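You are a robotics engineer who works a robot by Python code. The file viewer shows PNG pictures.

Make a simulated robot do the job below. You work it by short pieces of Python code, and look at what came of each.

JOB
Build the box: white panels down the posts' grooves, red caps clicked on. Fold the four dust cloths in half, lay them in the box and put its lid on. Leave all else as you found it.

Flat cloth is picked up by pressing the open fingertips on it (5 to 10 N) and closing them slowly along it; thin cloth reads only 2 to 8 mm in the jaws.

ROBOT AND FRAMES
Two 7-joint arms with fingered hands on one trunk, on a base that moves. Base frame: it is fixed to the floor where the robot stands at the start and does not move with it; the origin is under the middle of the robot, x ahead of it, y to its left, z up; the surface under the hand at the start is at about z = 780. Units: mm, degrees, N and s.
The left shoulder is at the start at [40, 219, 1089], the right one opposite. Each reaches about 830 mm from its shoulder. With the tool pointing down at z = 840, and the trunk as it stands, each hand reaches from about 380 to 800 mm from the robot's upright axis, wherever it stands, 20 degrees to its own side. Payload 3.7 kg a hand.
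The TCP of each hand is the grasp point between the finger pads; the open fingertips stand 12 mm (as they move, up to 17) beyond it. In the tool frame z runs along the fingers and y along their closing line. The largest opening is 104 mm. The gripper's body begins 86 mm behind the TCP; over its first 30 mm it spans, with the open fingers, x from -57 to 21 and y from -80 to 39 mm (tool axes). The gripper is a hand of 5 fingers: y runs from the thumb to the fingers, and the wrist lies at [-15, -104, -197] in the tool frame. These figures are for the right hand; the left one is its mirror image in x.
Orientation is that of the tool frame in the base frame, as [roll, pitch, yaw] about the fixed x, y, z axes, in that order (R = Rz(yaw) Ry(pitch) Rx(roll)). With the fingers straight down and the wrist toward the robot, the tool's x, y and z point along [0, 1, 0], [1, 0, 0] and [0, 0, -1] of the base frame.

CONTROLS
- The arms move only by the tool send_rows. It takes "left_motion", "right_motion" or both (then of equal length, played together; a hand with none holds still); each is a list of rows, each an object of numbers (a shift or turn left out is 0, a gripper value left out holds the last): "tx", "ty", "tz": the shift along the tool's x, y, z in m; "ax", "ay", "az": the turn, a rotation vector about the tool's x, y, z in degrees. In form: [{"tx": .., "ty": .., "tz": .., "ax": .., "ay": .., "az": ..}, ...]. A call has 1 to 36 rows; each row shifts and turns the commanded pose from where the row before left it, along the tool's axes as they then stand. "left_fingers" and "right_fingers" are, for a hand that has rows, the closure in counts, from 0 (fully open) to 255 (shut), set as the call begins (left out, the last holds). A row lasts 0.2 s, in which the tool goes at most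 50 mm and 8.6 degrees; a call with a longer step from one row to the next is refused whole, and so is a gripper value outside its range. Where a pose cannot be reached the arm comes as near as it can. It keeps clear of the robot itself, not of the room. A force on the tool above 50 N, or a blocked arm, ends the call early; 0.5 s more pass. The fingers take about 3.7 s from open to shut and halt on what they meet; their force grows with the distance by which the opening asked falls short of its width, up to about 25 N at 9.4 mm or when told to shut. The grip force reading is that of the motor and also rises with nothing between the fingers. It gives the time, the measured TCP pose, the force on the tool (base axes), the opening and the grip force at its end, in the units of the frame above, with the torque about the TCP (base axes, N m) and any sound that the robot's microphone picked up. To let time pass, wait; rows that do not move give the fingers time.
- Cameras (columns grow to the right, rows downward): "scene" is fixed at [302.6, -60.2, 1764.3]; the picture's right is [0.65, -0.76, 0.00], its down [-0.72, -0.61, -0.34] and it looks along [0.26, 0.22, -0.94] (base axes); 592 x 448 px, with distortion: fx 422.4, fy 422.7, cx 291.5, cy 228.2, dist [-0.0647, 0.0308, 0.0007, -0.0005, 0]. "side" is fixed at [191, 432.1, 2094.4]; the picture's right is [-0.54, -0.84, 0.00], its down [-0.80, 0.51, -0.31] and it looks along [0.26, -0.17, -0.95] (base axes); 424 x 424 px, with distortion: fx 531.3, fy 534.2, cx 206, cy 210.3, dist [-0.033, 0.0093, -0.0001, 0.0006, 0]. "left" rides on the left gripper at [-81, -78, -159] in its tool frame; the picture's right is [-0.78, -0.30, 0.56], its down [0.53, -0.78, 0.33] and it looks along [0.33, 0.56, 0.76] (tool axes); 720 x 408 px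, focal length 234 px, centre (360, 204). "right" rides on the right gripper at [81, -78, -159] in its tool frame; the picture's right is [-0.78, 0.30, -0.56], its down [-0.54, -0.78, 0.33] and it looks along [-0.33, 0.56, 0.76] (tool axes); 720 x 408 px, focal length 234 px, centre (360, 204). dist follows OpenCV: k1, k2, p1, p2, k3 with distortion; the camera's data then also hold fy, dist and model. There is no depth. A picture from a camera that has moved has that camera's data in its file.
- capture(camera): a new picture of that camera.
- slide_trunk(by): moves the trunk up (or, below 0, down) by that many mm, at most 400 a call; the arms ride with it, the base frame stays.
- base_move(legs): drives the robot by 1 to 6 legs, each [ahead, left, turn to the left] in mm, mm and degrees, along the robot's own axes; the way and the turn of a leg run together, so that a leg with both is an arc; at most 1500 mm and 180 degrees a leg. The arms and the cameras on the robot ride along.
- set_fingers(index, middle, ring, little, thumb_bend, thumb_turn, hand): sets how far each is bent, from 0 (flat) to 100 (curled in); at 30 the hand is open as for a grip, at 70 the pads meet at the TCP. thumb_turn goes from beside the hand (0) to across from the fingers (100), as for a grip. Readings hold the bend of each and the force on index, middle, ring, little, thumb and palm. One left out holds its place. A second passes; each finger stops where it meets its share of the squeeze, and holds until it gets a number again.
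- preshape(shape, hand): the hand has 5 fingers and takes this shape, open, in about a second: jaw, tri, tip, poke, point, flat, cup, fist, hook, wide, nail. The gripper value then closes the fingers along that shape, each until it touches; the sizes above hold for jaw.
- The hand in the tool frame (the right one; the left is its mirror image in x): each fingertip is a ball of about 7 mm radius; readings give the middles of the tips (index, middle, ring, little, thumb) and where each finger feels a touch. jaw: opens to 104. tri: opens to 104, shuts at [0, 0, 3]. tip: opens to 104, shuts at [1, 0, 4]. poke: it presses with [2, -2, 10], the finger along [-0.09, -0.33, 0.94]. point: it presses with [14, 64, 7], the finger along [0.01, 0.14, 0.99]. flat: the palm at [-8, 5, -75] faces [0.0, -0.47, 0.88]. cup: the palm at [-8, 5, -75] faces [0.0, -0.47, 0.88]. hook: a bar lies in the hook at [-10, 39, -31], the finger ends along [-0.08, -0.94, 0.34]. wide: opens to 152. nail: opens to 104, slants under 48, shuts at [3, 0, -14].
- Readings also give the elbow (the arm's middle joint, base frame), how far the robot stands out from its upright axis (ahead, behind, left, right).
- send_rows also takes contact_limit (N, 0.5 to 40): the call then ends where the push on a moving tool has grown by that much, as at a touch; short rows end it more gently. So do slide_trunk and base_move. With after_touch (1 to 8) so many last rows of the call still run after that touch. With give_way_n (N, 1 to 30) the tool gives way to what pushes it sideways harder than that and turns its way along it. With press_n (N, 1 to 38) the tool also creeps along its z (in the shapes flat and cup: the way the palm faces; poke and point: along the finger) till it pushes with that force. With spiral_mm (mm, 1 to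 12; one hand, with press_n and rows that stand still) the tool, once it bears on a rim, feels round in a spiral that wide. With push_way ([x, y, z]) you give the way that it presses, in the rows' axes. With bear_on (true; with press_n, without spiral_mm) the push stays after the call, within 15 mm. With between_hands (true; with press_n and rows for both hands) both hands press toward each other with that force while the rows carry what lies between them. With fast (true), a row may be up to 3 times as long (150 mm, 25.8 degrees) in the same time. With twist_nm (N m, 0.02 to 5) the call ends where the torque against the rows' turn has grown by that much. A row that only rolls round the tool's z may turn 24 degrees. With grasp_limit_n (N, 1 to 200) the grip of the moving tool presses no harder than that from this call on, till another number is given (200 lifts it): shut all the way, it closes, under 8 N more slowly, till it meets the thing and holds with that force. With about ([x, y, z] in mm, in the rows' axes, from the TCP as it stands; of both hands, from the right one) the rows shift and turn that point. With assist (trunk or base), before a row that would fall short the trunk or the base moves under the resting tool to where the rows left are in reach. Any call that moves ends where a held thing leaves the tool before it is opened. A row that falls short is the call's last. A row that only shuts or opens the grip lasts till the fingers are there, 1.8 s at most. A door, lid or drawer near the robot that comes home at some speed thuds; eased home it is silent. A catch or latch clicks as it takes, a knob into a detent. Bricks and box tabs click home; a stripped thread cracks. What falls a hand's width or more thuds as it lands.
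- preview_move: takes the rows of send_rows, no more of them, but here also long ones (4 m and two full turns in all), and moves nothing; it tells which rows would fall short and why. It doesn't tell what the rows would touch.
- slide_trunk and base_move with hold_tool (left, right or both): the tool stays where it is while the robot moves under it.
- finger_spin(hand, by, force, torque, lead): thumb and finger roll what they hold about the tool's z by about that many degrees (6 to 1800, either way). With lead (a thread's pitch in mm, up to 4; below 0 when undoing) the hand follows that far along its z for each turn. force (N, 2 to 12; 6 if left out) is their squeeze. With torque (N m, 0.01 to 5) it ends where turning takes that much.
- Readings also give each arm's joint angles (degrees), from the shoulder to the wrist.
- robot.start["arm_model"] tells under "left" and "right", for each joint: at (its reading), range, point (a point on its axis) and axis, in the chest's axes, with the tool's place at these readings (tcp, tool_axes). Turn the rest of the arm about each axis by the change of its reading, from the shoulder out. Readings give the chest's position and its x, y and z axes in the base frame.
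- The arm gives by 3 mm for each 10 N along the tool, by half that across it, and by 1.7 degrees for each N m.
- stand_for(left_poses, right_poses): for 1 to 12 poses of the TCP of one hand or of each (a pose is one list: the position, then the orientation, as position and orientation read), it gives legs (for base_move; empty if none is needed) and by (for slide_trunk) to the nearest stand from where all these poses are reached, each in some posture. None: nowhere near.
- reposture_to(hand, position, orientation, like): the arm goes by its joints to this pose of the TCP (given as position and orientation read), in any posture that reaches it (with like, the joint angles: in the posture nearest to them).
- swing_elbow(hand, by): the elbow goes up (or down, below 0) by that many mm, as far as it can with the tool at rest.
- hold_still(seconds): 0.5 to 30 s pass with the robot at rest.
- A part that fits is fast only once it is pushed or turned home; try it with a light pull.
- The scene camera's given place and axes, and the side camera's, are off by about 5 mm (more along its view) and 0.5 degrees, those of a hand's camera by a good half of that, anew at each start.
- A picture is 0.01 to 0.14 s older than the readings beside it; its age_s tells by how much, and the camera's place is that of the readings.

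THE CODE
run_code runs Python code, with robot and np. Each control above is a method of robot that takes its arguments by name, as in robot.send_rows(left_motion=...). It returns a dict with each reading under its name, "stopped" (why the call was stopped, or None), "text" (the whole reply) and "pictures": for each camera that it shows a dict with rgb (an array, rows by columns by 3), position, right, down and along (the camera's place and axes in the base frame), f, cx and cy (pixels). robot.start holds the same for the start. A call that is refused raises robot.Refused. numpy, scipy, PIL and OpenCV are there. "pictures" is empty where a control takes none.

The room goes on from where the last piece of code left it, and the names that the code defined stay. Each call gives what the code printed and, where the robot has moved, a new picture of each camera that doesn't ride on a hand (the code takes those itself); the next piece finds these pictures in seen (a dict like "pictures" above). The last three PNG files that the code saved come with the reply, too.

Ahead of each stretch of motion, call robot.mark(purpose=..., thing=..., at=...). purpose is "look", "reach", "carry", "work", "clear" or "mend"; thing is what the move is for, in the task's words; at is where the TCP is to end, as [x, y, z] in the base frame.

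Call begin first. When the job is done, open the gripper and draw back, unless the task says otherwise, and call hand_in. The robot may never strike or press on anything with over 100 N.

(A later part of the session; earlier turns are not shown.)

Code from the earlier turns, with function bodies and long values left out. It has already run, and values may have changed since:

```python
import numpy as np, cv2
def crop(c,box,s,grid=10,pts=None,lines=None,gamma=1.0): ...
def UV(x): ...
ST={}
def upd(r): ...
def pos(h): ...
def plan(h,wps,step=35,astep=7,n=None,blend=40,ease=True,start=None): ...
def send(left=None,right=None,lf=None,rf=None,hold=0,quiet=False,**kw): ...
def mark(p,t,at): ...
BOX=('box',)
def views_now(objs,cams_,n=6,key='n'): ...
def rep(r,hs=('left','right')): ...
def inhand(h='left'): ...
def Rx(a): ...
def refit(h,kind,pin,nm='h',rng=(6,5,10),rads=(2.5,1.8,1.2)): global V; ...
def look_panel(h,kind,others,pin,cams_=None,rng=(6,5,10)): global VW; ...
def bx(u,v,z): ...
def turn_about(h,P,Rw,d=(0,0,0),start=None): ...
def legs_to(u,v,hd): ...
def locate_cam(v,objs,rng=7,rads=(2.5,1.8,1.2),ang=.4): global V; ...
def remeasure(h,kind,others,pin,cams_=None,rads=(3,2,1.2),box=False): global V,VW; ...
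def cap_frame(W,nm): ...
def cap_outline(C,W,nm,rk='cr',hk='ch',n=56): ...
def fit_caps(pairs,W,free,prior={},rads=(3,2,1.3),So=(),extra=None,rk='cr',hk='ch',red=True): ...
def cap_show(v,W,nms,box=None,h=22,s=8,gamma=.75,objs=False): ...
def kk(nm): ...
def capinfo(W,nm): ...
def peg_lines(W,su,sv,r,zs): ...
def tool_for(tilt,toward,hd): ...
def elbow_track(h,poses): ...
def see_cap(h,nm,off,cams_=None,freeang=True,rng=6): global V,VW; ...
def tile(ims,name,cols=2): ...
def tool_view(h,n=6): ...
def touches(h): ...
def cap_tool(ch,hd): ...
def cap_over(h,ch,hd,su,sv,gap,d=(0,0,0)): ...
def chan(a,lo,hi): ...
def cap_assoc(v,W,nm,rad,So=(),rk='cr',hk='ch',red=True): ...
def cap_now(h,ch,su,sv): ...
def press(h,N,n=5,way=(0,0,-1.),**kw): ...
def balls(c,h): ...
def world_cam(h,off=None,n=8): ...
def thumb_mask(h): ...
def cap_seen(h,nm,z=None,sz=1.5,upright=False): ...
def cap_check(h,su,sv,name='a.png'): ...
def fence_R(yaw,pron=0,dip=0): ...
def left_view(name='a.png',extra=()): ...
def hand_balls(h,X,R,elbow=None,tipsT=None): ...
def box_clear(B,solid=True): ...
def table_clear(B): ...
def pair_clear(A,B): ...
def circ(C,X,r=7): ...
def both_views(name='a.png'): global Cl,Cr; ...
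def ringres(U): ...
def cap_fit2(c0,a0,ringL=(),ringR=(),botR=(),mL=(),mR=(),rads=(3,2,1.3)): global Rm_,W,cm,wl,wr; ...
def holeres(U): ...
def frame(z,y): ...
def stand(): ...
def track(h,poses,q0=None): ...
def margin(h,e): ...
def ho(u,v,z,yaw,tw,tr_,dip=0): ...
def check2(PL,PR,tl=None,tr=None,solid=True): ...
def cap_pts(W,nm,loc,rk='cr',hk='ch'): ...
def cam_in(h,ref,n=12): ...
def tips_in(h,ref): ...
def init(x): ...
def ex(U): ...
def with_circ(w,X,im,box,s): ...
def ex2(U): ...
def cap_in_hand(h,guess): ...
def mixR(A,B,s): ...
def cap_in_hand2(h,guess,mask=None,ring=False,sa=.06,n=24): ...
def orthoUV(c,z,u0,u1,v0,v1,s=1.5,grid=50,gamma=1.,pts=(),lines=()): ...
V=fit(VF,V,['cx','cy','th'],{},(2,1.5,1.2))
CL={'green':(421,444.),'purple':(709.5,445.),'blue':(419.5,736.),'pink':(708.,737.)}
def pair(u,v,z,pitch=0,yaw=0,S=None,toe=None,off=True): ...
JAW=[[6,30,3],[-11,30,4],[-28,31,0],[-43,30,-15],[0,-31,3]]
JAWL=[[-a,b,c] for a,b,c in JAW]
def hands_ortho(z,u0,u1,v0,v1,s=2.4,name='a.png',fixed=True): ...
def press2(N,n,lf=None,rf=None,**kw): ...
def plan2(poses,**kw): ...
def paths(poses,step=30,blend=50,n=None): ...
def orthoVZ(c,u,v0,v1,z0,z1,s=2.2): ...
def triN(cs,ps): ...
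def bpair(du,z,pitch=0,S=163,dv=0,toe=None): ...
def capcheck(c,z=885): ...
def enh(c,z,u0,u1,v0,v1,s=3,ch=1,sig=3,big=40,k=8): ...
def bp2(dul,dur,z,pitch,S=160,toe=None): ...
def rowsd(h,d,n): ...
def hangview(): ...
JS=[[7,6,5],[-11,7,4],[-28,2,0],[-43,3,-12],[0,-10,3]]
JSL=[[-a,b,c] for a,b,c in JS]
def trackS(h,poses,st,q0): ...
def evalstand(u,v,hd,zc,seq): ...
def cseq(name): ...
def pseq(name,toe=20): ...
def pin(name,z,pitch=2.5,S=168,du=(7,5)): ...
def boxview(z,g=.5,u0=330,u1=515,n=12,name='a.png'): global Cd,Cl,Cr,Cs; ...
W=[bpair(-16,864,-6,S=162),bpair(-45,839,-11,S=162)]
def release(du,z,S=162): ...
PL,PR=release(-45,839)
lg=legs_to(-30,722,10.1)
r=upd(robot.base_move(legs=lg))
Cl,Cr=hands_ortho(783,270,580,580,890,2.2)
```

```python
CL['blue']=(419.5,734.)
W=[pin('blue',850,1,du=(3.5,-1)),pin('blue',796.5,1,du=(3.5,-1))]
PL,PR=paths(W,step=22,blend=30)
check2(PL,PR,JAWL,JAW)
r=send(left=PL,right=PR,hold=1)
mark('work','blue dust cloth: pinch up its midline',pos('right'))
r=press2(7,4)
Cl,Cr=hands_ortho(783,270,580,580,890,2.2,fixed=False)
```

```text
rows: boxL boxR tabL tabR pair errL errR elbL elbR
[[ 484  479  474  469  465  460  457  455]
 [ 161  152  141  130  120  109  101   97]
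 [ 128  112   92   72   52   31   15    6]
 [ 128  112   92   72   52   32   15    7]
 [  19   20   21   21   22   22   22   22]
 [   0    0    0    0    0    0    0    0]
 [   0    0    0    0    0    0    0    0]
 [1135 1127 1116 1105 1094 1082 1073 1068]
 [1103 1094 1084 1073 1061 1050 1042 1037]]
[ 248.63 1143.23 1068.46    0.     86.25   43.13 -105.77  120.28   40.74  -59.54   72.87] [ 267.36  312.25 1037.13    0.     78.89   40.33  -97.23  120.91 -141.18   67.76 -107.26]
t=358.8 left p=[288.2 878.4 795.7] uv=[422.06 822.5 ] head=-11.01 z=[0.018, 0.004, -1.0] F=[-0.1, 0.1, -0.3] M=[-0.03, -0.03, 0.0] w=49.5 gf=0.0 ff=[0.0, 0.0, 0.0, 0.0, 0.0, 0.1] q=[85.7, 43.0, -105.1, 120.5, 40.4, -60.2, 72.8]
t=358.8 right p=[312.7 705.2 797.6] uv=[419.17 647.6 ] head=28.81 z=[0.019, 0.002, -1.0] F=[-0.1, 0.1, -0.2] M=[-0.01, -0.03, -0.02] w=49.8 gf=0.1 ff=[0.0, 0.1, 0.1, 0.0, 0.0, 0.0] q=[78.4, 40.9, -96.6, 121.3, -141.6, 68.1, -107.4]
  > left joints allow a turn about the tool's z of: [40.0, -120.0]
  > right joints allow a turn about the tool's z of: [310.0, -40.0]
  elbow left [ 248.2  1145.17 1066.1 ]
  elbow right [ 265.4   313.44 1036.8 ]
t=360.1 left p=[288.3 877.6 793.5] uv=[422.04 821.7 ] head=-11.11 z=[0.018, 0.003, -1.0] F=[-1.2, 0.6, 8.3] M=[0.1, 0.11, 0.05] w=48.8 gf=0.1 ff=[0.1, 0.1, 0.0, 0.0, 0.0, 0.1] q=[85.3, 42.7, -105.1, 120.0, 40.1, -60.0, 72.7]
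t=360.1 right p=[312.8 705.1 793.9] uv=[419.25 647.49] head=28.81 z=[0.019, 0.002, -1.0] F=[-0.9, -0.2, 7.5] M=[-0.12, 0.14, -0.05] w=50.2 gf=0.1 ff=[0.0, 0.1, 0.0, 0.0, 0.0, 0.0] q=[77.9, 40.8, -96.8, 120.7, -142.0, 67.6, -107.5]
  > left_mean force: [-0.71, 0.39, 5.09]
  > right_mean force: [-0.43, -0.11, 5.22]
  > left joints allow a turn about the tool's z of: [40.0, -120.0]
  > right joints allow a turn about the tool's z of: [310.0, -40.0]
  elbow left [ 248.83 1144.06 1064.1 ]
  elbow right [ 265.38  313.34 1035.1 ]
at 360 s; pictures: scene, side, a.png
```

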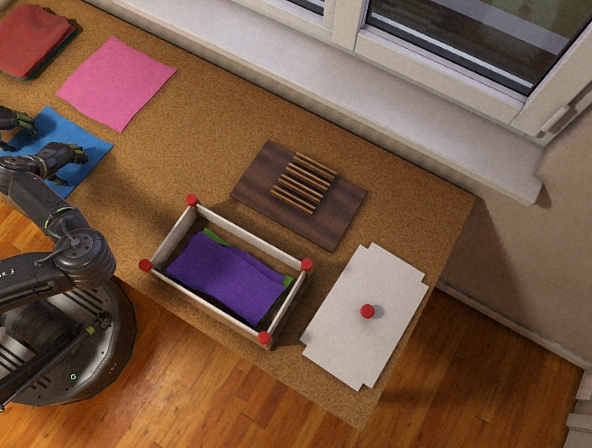

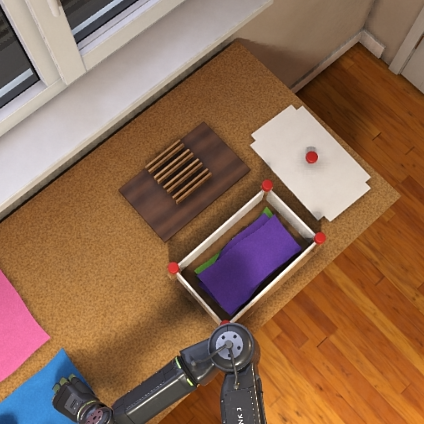

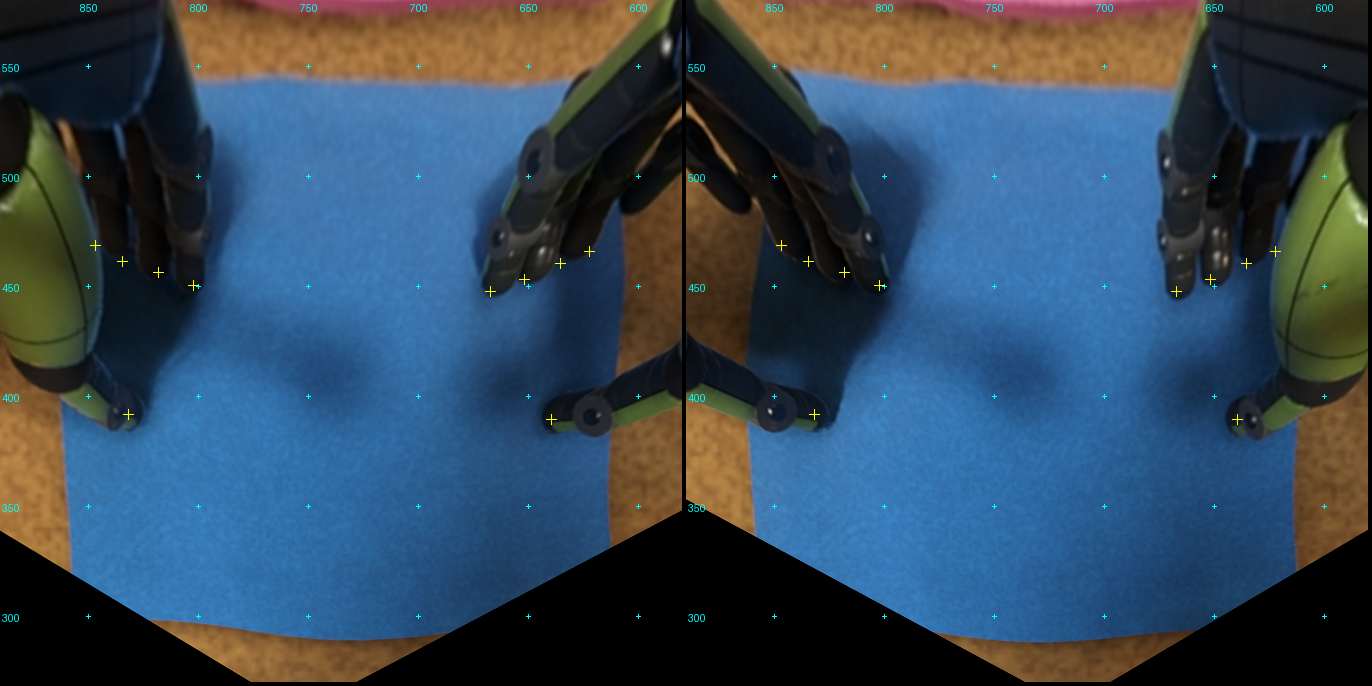

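```python
r=press2(7,10,lf=255,rf=255)
print(ST['left_fingertips'],ST['right_fingertips'])
Cl,Cr=hands_ortho(783,270,580,580,890,2.2)
tile([crop(Cl,(250,20,650,370),2.2,grid=0,gamma=.7),crop(Cr,(70,20,470,370),2.2,grid=0,gamma=.7)],'b.png')
```

```text
t=364.5 left p=[289.  877.1 792.9] uv=[422.65 821.09] head=-11.11 z=[0.022, 0.005, -1.0] F=[0.1, 0.1, 6.4] M=[0.03, 0.0, 0.0] w=0.0 gf=25.2 ff=[0.1, 0.0, 0.1, 0.0, 0.1, 0.1] q=[85.0, 42.6, -105.0, 119.9, 39.7, -60.0, 72.8]
t=364.5 right p=[312.4 706.7 793.8] uv=[419.11 649.13] head=29.01 z=[0.021, 0.006, -1.0] F=[-1.7, 1.3, 7.0] M=[-0.03, 0.03, 0.02] w=0.0 gf=24.9 ff=[0.1, 0.0, 0.0, 0.0, 0.0, 0.0] q=[77.8, 40.6, -96.8, 120.7, -142.3, 67.5, -107.4]
  > left_mean force: [-0.17, -1.07, 6.92]
  > right_mean force: [-1.5, 1.76, 6.62]
  > left joints allow a turn about the tool's z of: [40.0, -120.0]
  > right joints allow a turn about the tool's z of: [310.0, -40.0]
  elbow left [ 248.98 1144.34 1063.  ]
  elbow right [ 265.56  314.43 1034.  ]
[[-6.4, -0.7, 3.0], [10.3, -2.0, 3.1], [28.3, -0.9, 0.7], [42.0, 2.2, -12.1], [-0.8, -15.6, 2.9]] [[6.1, -2.5, 2.1], [-10.8, -1.3, 3.6], [-28.3, 0.3, 0.1], [-42.5, 1.8, -11.8], [0.1, -16.7, 1.5]]
at 365 s; pictures: scene, side, a.png, b.png
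```

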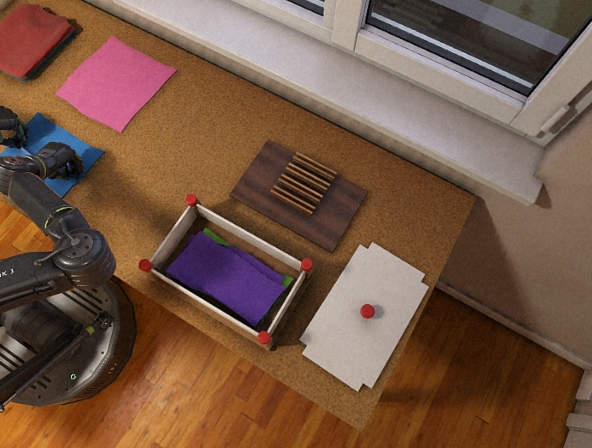

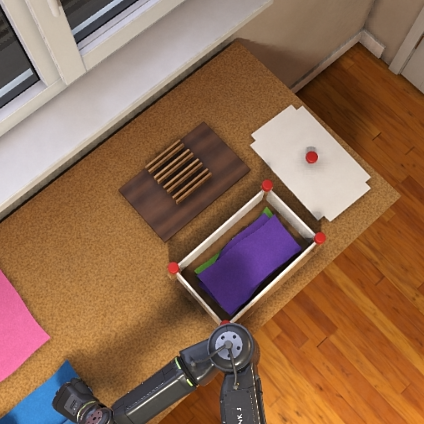

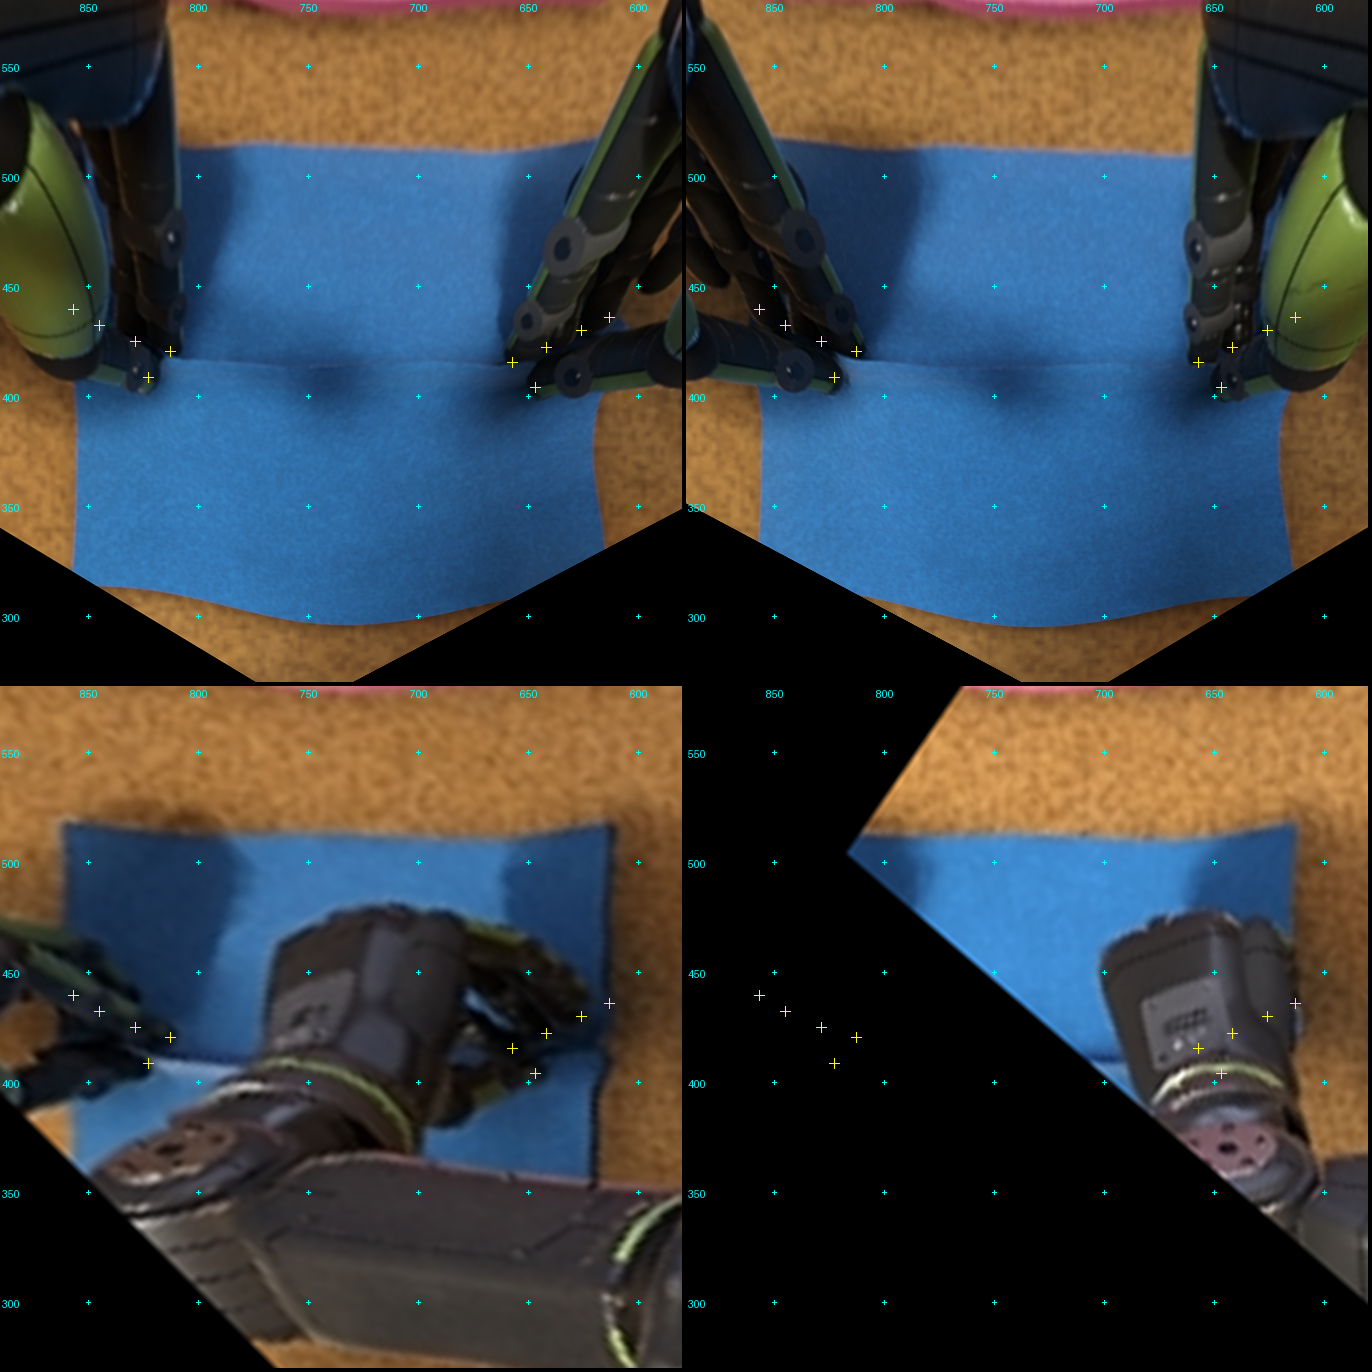

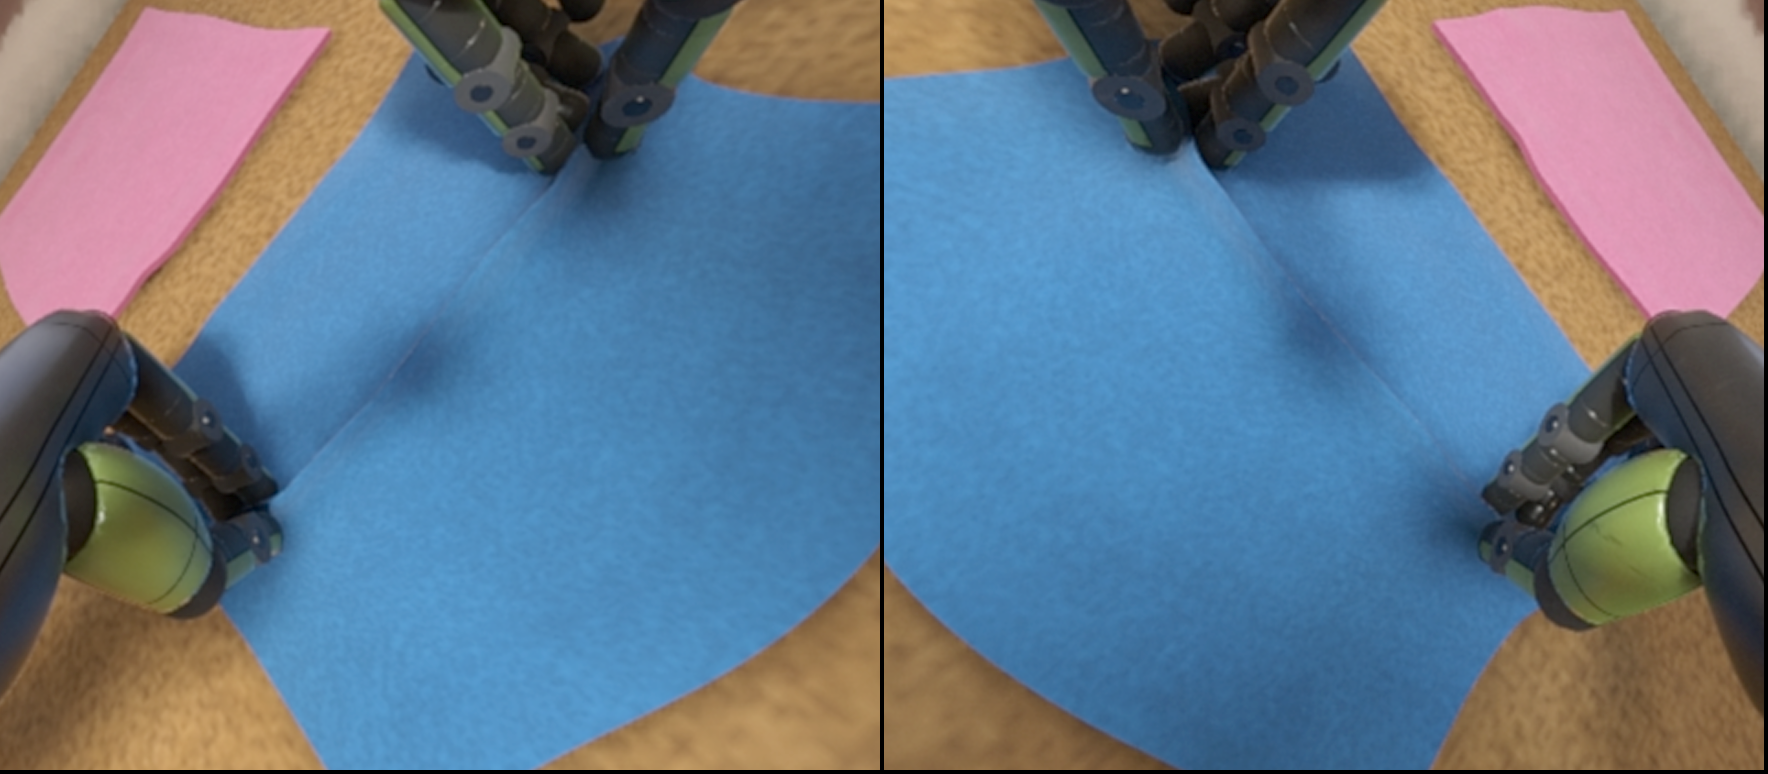

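```python
W=[pair(421,734,870,.5,S=166),pair(435,733,950,0,S=164),pair(489,728,1040,0,S=163,yaw=1)]
mark('work','blue dust cloth: fold it in half by lifting its midline',W[-1][1][0])
PL,PR=paths(W,step=26,blend=60)
r=send(left=PL,right=PR,hold=1)
Cl=world_cam('left');Cr=world_cam('right')
tile([crop(Cl,(290,0,600,350),2.2,grid=20,gamma=.8),crop(Cr,(120,0,430,350),2.2,grid=20,gamma=.8)],'b.png')
```

```text
t=367.9 left p=[ 354.5  880.5 1034.6] uv=[487.88 814.2 ] head=-10.00 z=[-0.0, -0.002, -1.0] F=[0.2, -0.5, -0.7] M=[-0.01, -0.05, 0.0] w=0.0 gf=24.4 ff=[0.0, 0.1, 0.1, 0.1, 0.0, 0.0] q=[110.1, 36.6, -89.2, 101.4, 81.4, -73.5, 48.3]
t=367.9 right p=[ 384.1  710.8 1035. ] uv=[490.56 641.96] head=29.90 z=[-0.002, -0.003, -1.0] F=[-0.4, 0.6, -0.7] M=[0.01, -0.07, -0.04] w=0.0 gf=25.1 ff=[0.0, 0.0, 0.1, 0.1, 0.1, 0.0] q=[102.9, 36.0, -79.5, 101.4, -102.9, 80.1, -133.1]
  > left joints allow a turn about the tool's z of: [120.0, -130.0]
  > right joints allow a turn about the tool's z of: [130.0, -30.0]
  elbow left [ 254.87 1116.98 1179.9 ]
  elbow right [ 277.67  334.68 1152.  ]
at 368 s; pictures: scene, side, b.png
```

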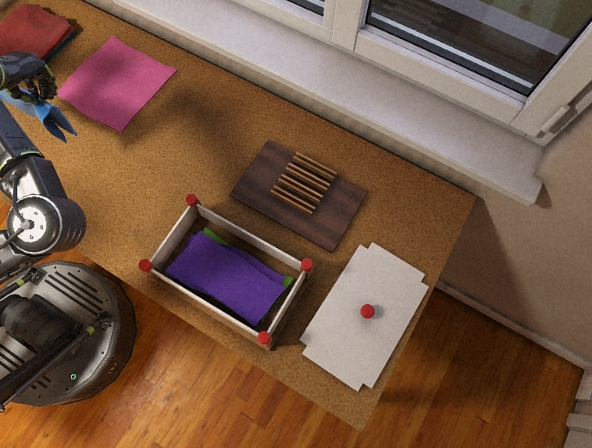

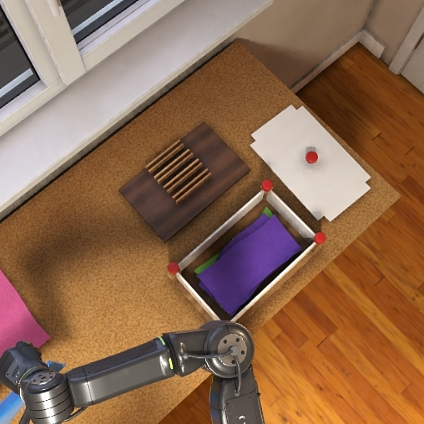

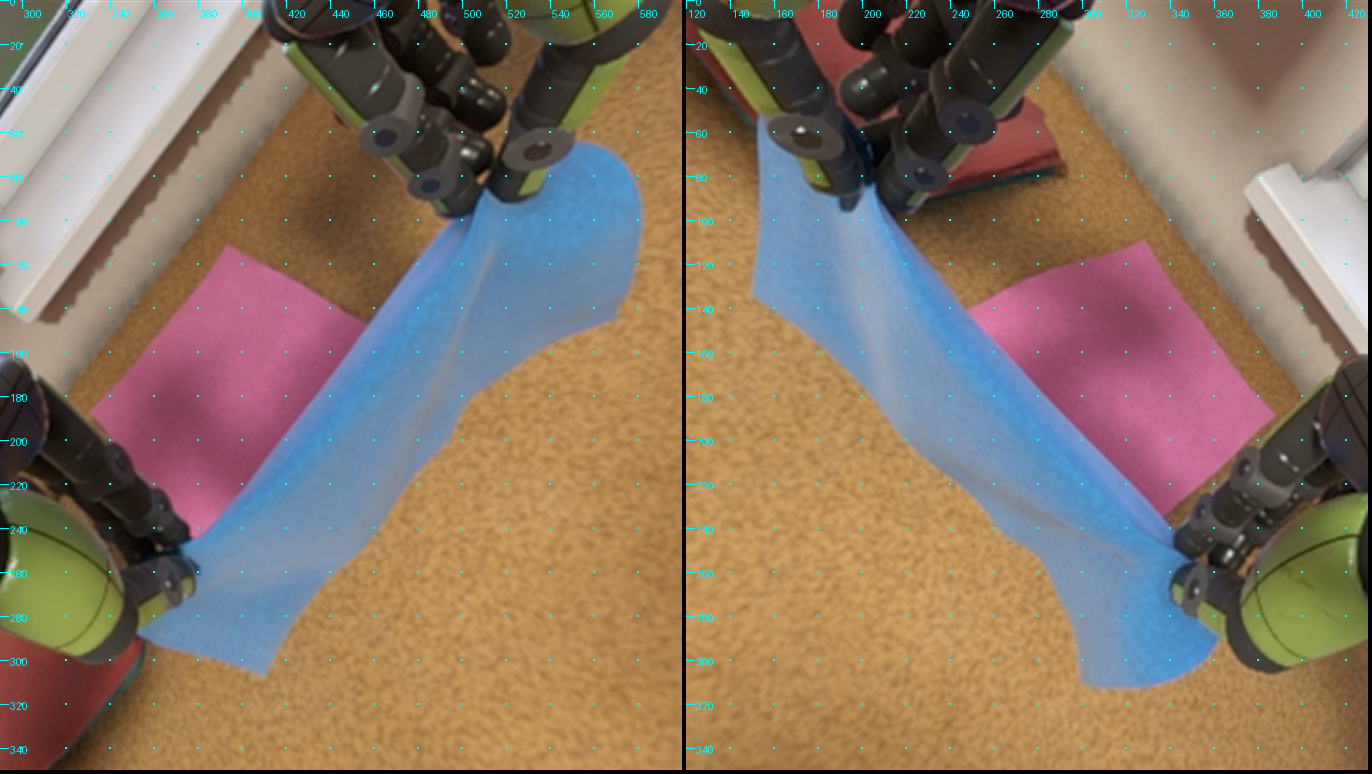

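```python
print('near left',triN([Cl,Cr],[(410,307),(150,135)]),UV(pos('left')))
print('near right',triN([Cl,Cr],[(570,144),(300,311)]),UV(pos('right')))
mark('carry','blue dust cloth, folded, into the box',bpair(-30,848)[1][0])
lg=legs_to(-30,121,10.0);print(lg)
r=upd(robot.base_move(legs=lg));rep(r);print(ST['robot x, y, heading'],UV(np.r_[ST['robot x, y, heading'][:2],0]))
Cl=world_cam('left');Cr=world_cam('right');VS=views_now([BOX],('scene','side'));Cs,Cd=[v.C(V) for v in VS]
hangview(); tile(capcheck(Cl)+capcheck(Cr),'b.png',4)
```

```text
near left (array([456. , 846.2, 925.5]), [0.8, 0.8]) [ 487.88  814.2  1034.6 ]
near right (array([451.1, 614.6, 928. ]), [0.1, 0.1]) [ 490.56  641.96 1035.  ]
[[-10.1, -594.2, 0.1]]
t=372.4 left p=[ 447.5  293.8 1035.1] uv=[487.95 220.18] head=-9.80 z=[-0.005, -0.001, -1.0] F=[-0.4, -0.5, -0.5] M=[0.0, -0.09, 0.02] w=0.0 gf=24.7 ff=[0.1, 0.0, 0.1, 0.0, 0.0, 0.1] q=[110.2, 36.3, -89.1, 101.1, 81.7, -73.8, 48.2]
t=372.4 right p=[ 477.   124.8 1034.7] uv=[490.65  48.64] head=30.00 z=[-0.003, -0.002, -1.0] F=[-0.4, 0.4, -0.2] M=[0.0, -0.05, -0.04] w=0.0 gf=24.9 ff=[0.0, 0.0, 0.0, 0.0, 0.0, 0.0] q=[102.9, 36.0, -79.6, 101.4, -102.9, 80.1, -133.0]
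  elbow left [ 254.87  522.46 1181.  ]
  elbow right [ 279.12 -257.74 1152.  ]
[-47.6, 119.2, 10.2] [-28.37 125.18   0.  ]
at 373 s; pictures: scene, side, a.png, b.png
```

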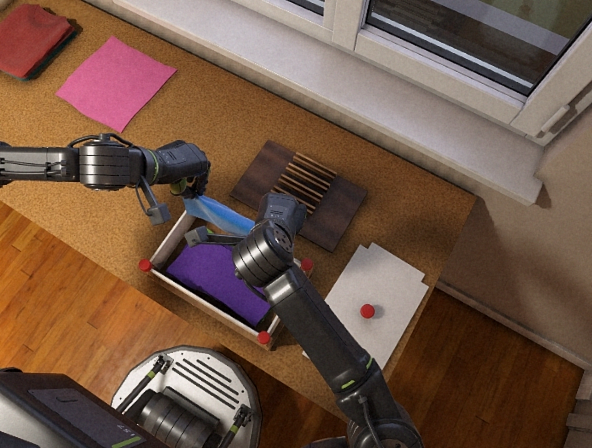

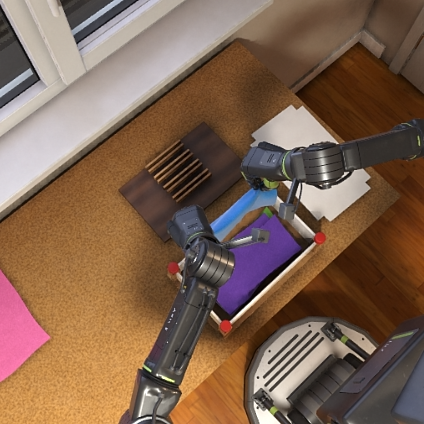

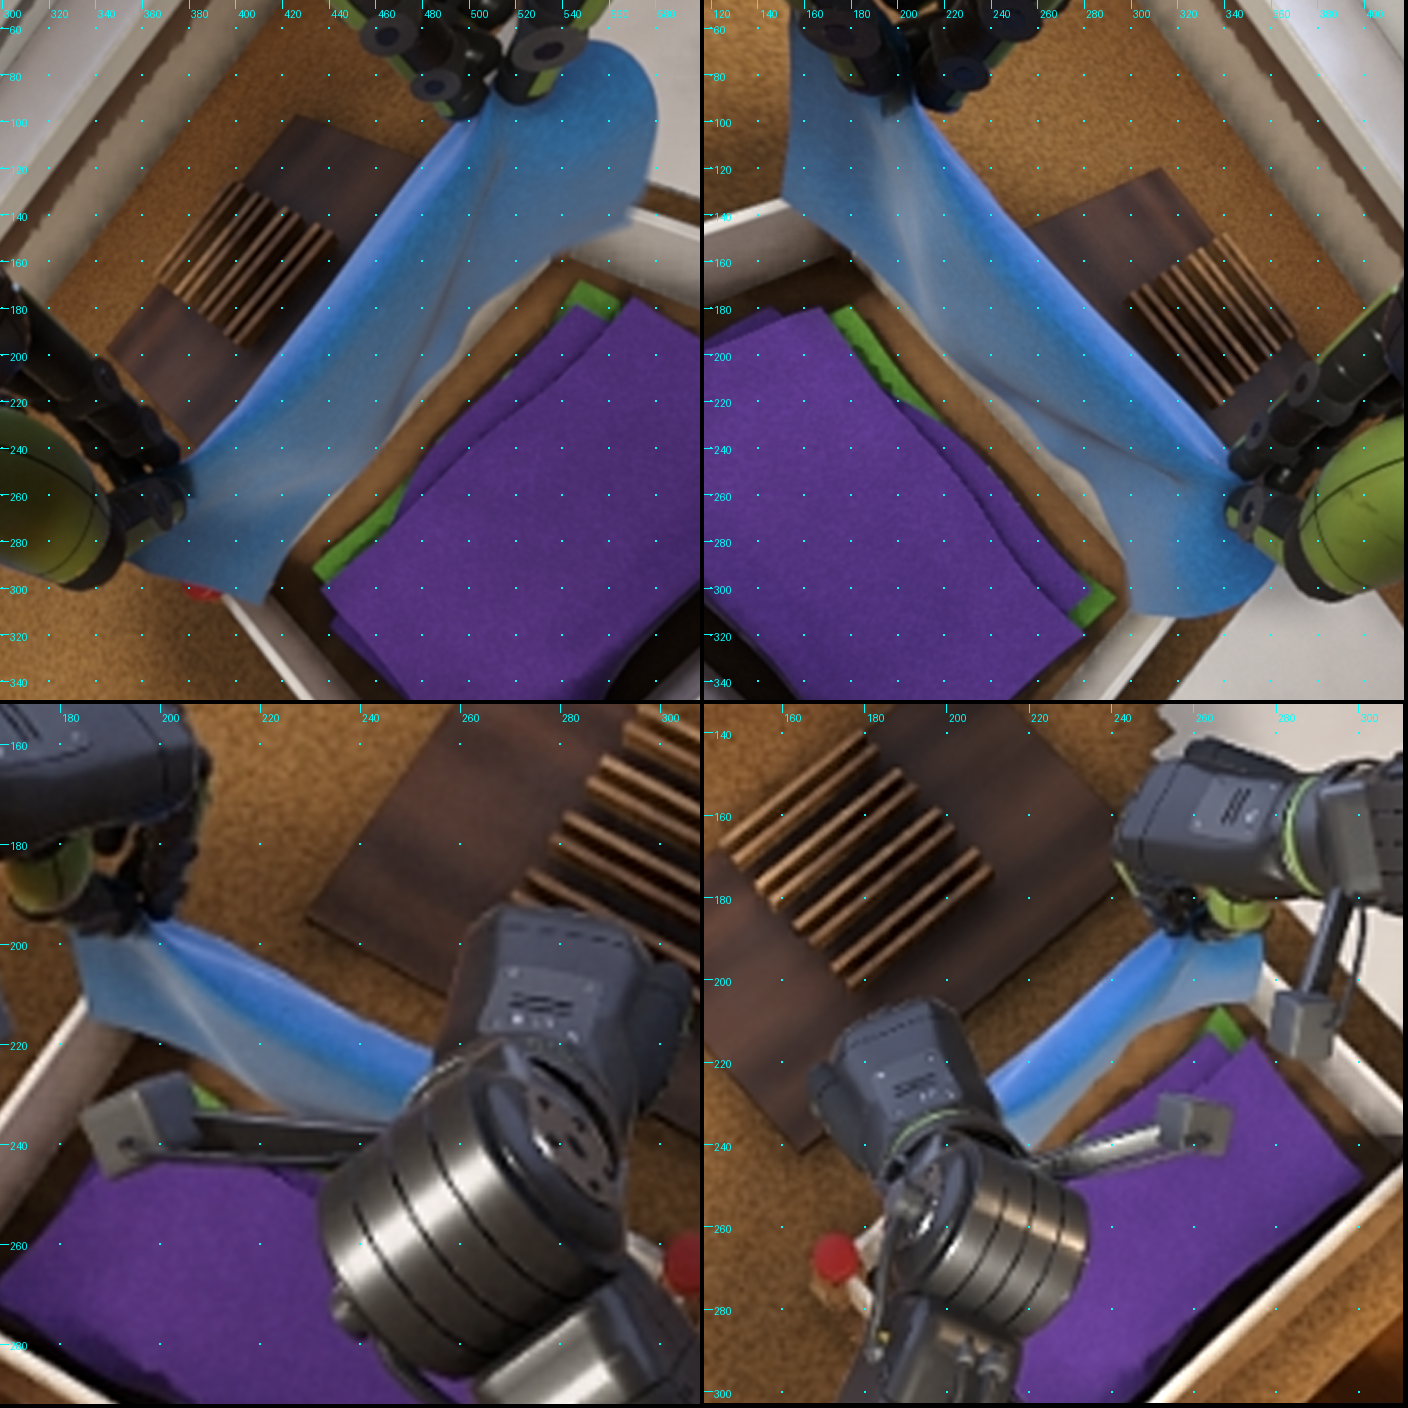

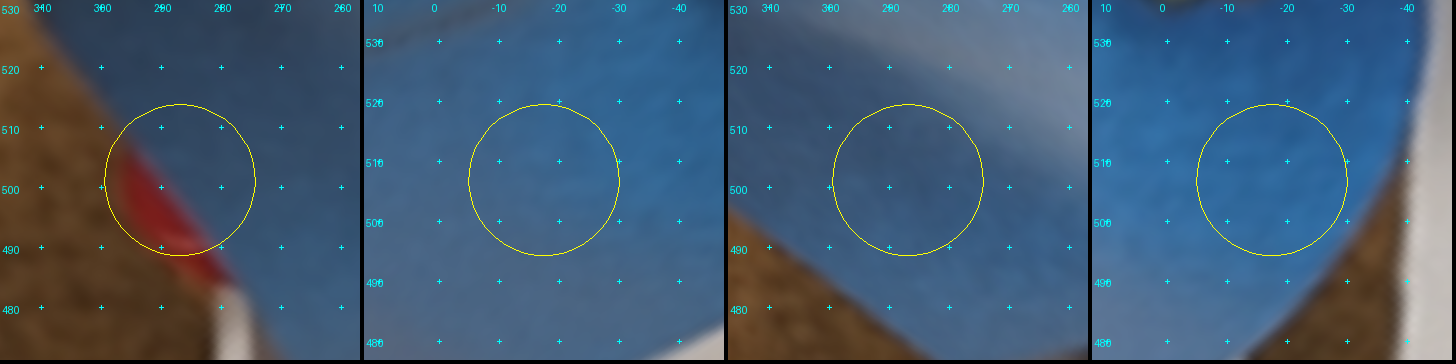

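```python
W=[bpair(77,985,4,S=163),bpair(93,942,8,S=163),bpair(80,927,7,S=163),bpair(54,914,4,S=163),bpair(18,894,0,S=163)]
PL,PR=paths(W,step=15,blend=12)
check2(PL,PR,JSL,JS,solid=False)
r=send(left=PL,right=PR)
boxview(820,.5,u0=350)
tile([crop(Cl,(250,20,650,370),2.2,grid=0,gamma=.6),crop(Cr,(70,20,470,370),2.2,grid=0,gamma=.6)],'b.png')
```

```text
rows: boxL boxR tabL tabR pair errL errR elbL elbR
[[ 140  128  114  100   87   74   61   50   42   37   36   36   37   37]
 [ 139  128  114  100   87   74   61   50   43   38   37   37   37   37]
 [ 239  228  213  198  183  169  155  142  133  126  120  113  107  104]
 [ 239  227  213  198  183  169  155  142  134  127  120  113  108  105]
 [  19   18   18   17   17   17   17   17   17   17   17   17   17   17]
 [   0    0    0    0    0    0    0    0    0    0    0    0    0    0]
 [   0    0    0    0    0    0    0    0    0    0    0    0    0    0]
 [1178 1172 1165 1158 1151 1143 1135 1130 1127 1125 1123 1121 1119 1118]
 [1148 1142 1134 1127 1119 1111 1103 1097 1094 1092 1090 1088 1086 1084]]
[ 251.52  545.57 1118.14    0.     97.2    41.79  -98.03  120.52   59.36  -66.77   66.77] [ 269.6  -286.95 1084.48    0.     88.97   42.11  -88.22  120.66 -122.56   72.97 -116.73]
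t=377.7 left p=[390.6 283.1 893.3] uv=[430.08 218.51] head=-9.90 z=[0.002, -0.0, -1.0] F=[-0.2, 0.1, -0.3] M=[-0.02, -0.08, 0.0] w=0.0 gf=25.6 ff=[0.1, 0.0, 0.0, 0.1, 0.1, 0.0] q=[97.4, 41.8, -97.8, 121.0, 59.2, -67.2, 67.2]
t=377.7 right p=[420.7 117.2 895.3] uv=[433.85  49.95] head=30.00 z=[0.002, 0.001, -1.0] F=[-0.1, 0.1, -0.4] M=[0.02, -0.05, -0.01] w=0.0 gf=25.1 ff=[0.0, 0.0, 0.0, 0.0, 0.0, 0.0] q=[88.7, 42.2, -87.3, 120.9, -122.6, 73.5, -116.9]
  > left joints allow a turn about the tool's z of: [210.0, -120.0]
  > right joints allow a turn about the tool's z of: [320.0, -30.0]
  elbow left [ 250.71  547.32 1116.9 ]
  elbow right [ 267.48 -286.47 1083.1 ]
at 378 s; pictures: scene, side, a.png, b.png
```

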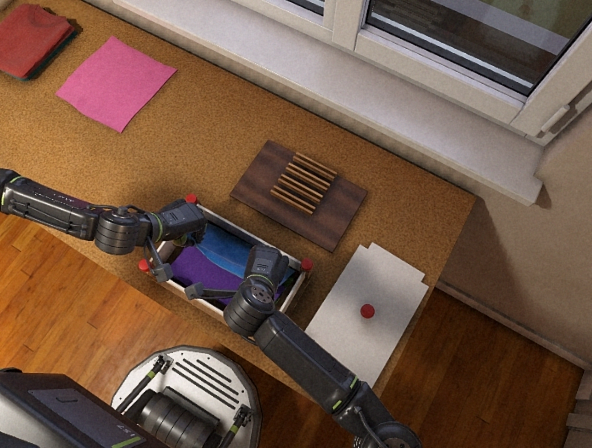

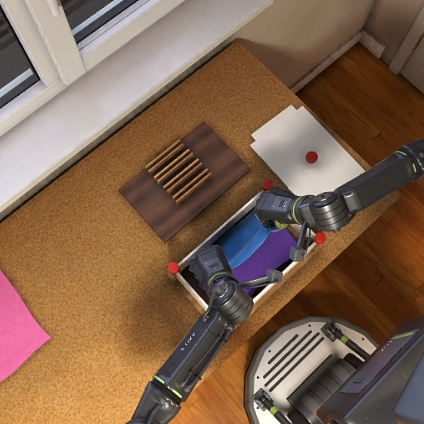

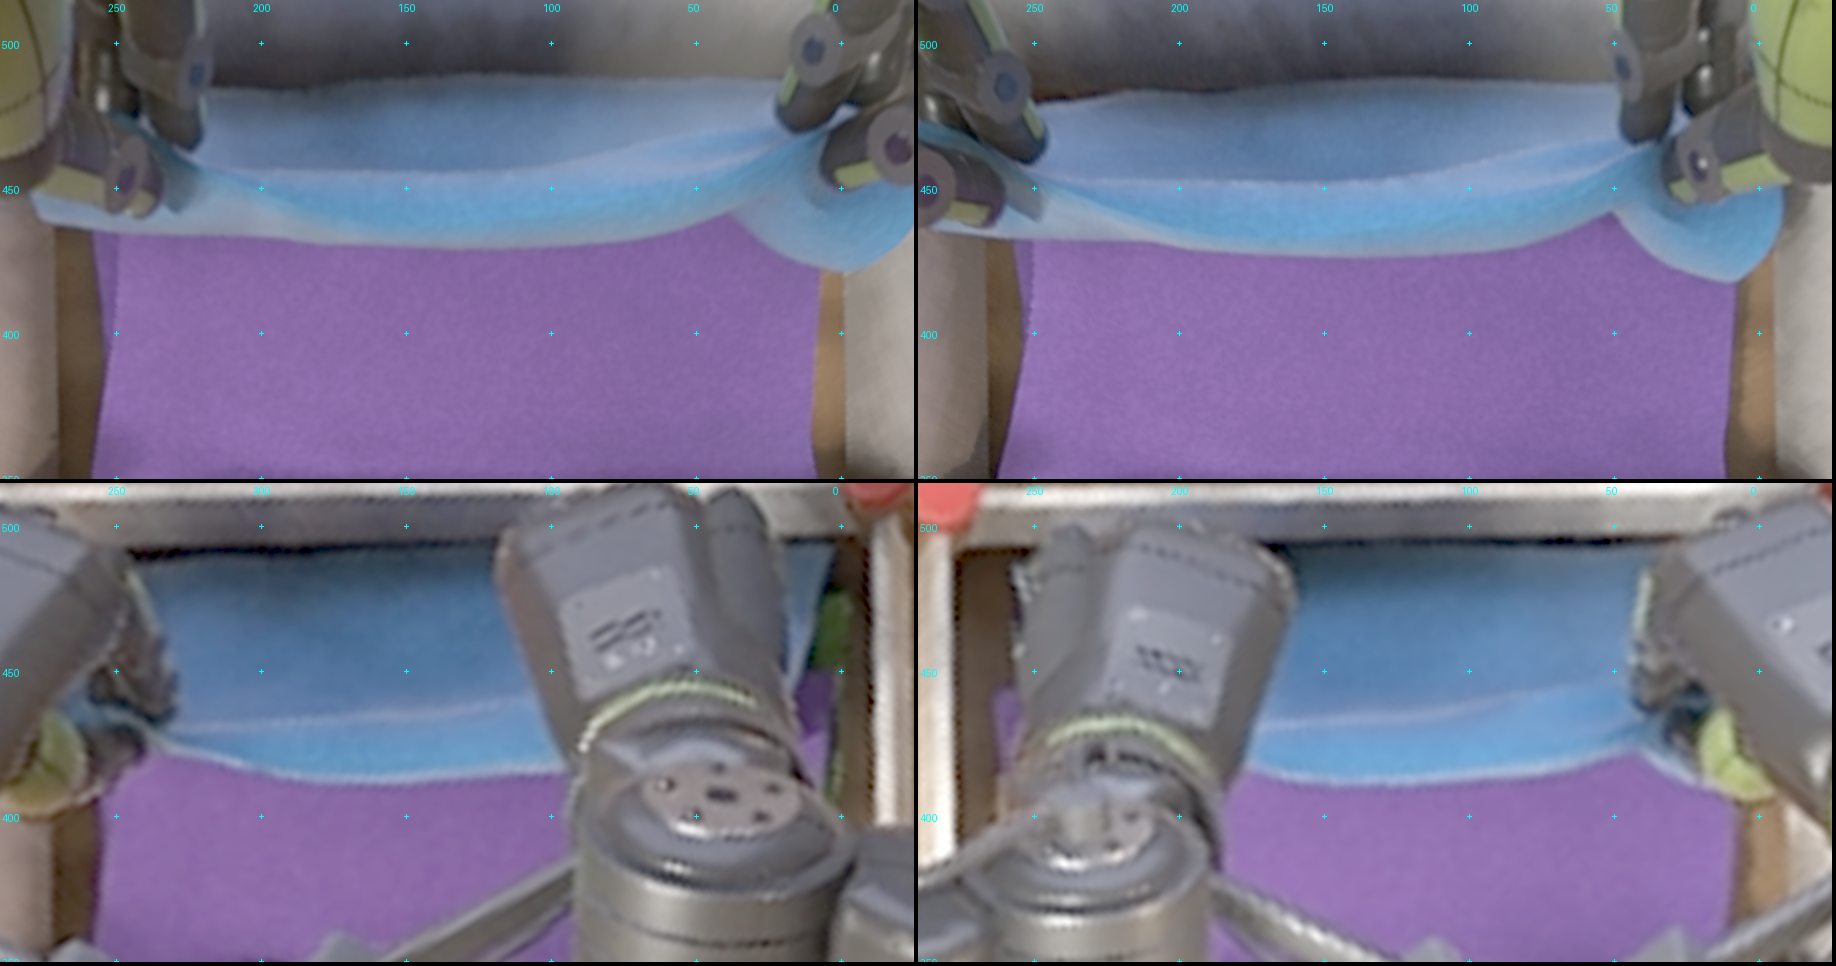

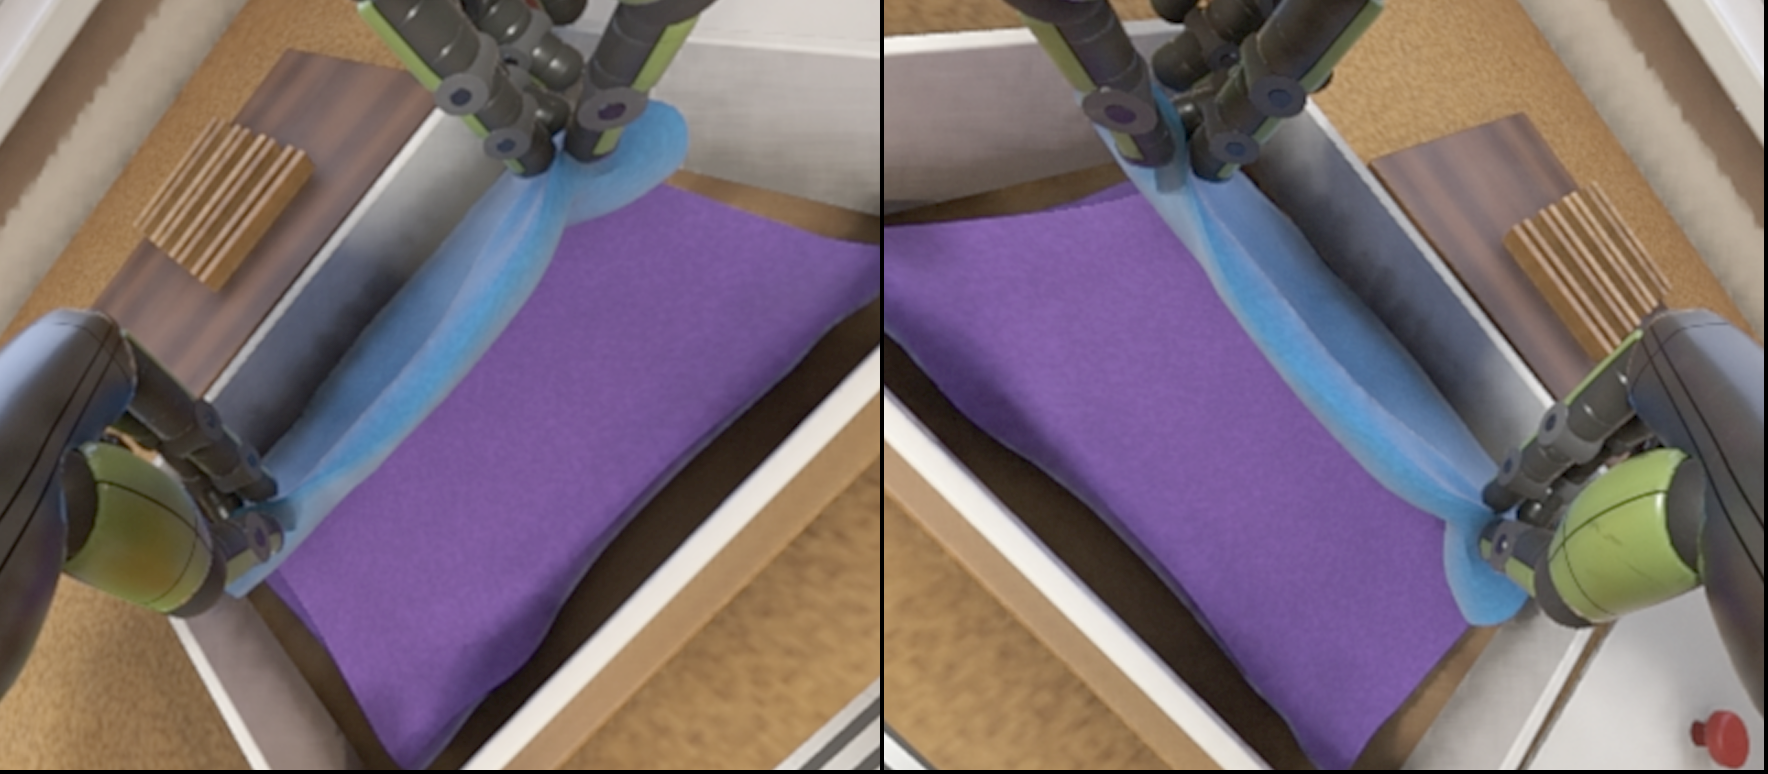

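```python
W=[bpair(-8,873,-5,S=163),bpair(-30,849,-11,S=163)]
PL,PR=paths(W,step=12,blend=12)
r=send(left=PL,right=PR)
boxview(828,.55,u0=325)
tile([crop(Cl,(250,20,650,370),2.2,grid=0,gamma=.6),crop(Cr,(70,20,470,370),2.2,grid=0,gamma=.6)],'b.png')
```

```text
t=379.8 left p=[344.  274.3 848.8] uv=[382.67 217.11] head=-10.27 z=[-0.185, -0.033, -0.982] F=[-0.1, -0.3, -0.4] M=[0.02, -0.08, 0.02] w=0.0 gf=25.1 ff=[0.0, 0.0, 0.0, 0.1, 0.0, 0.0] q=[93.0, 42.0, -99.0, 122.5, 64.8, -67.7, 67.6]
t=379.8 right p=[373.5 107.6 850. ] uv=[385.73  47.85] head=30.50 z=[-0.189, -0.033, -0.981] F=[0.0, 0.5, -0.3] M=[-0.05, -0.05, -0.01] w=0.0 gf=25.4 ff=[0.0, 0.0, 0.0, 0.0, 0.0, 0.0] q=[84.6, 42.8, -89.0, 122.4, -116.8, 73.9, -116.0]
  > left joints allow a turn about the tool's z of: [210.0, -150.0]
  > right joints allow a turn about the tool's z of: [320.0, -30.0]
  elbow left [ 251.78  548.36 1098.  ]
  elbow right [ 265.07 -288.92 1064.9 ]
at 380 s; pictures: scene, side, a.png, b.png
```

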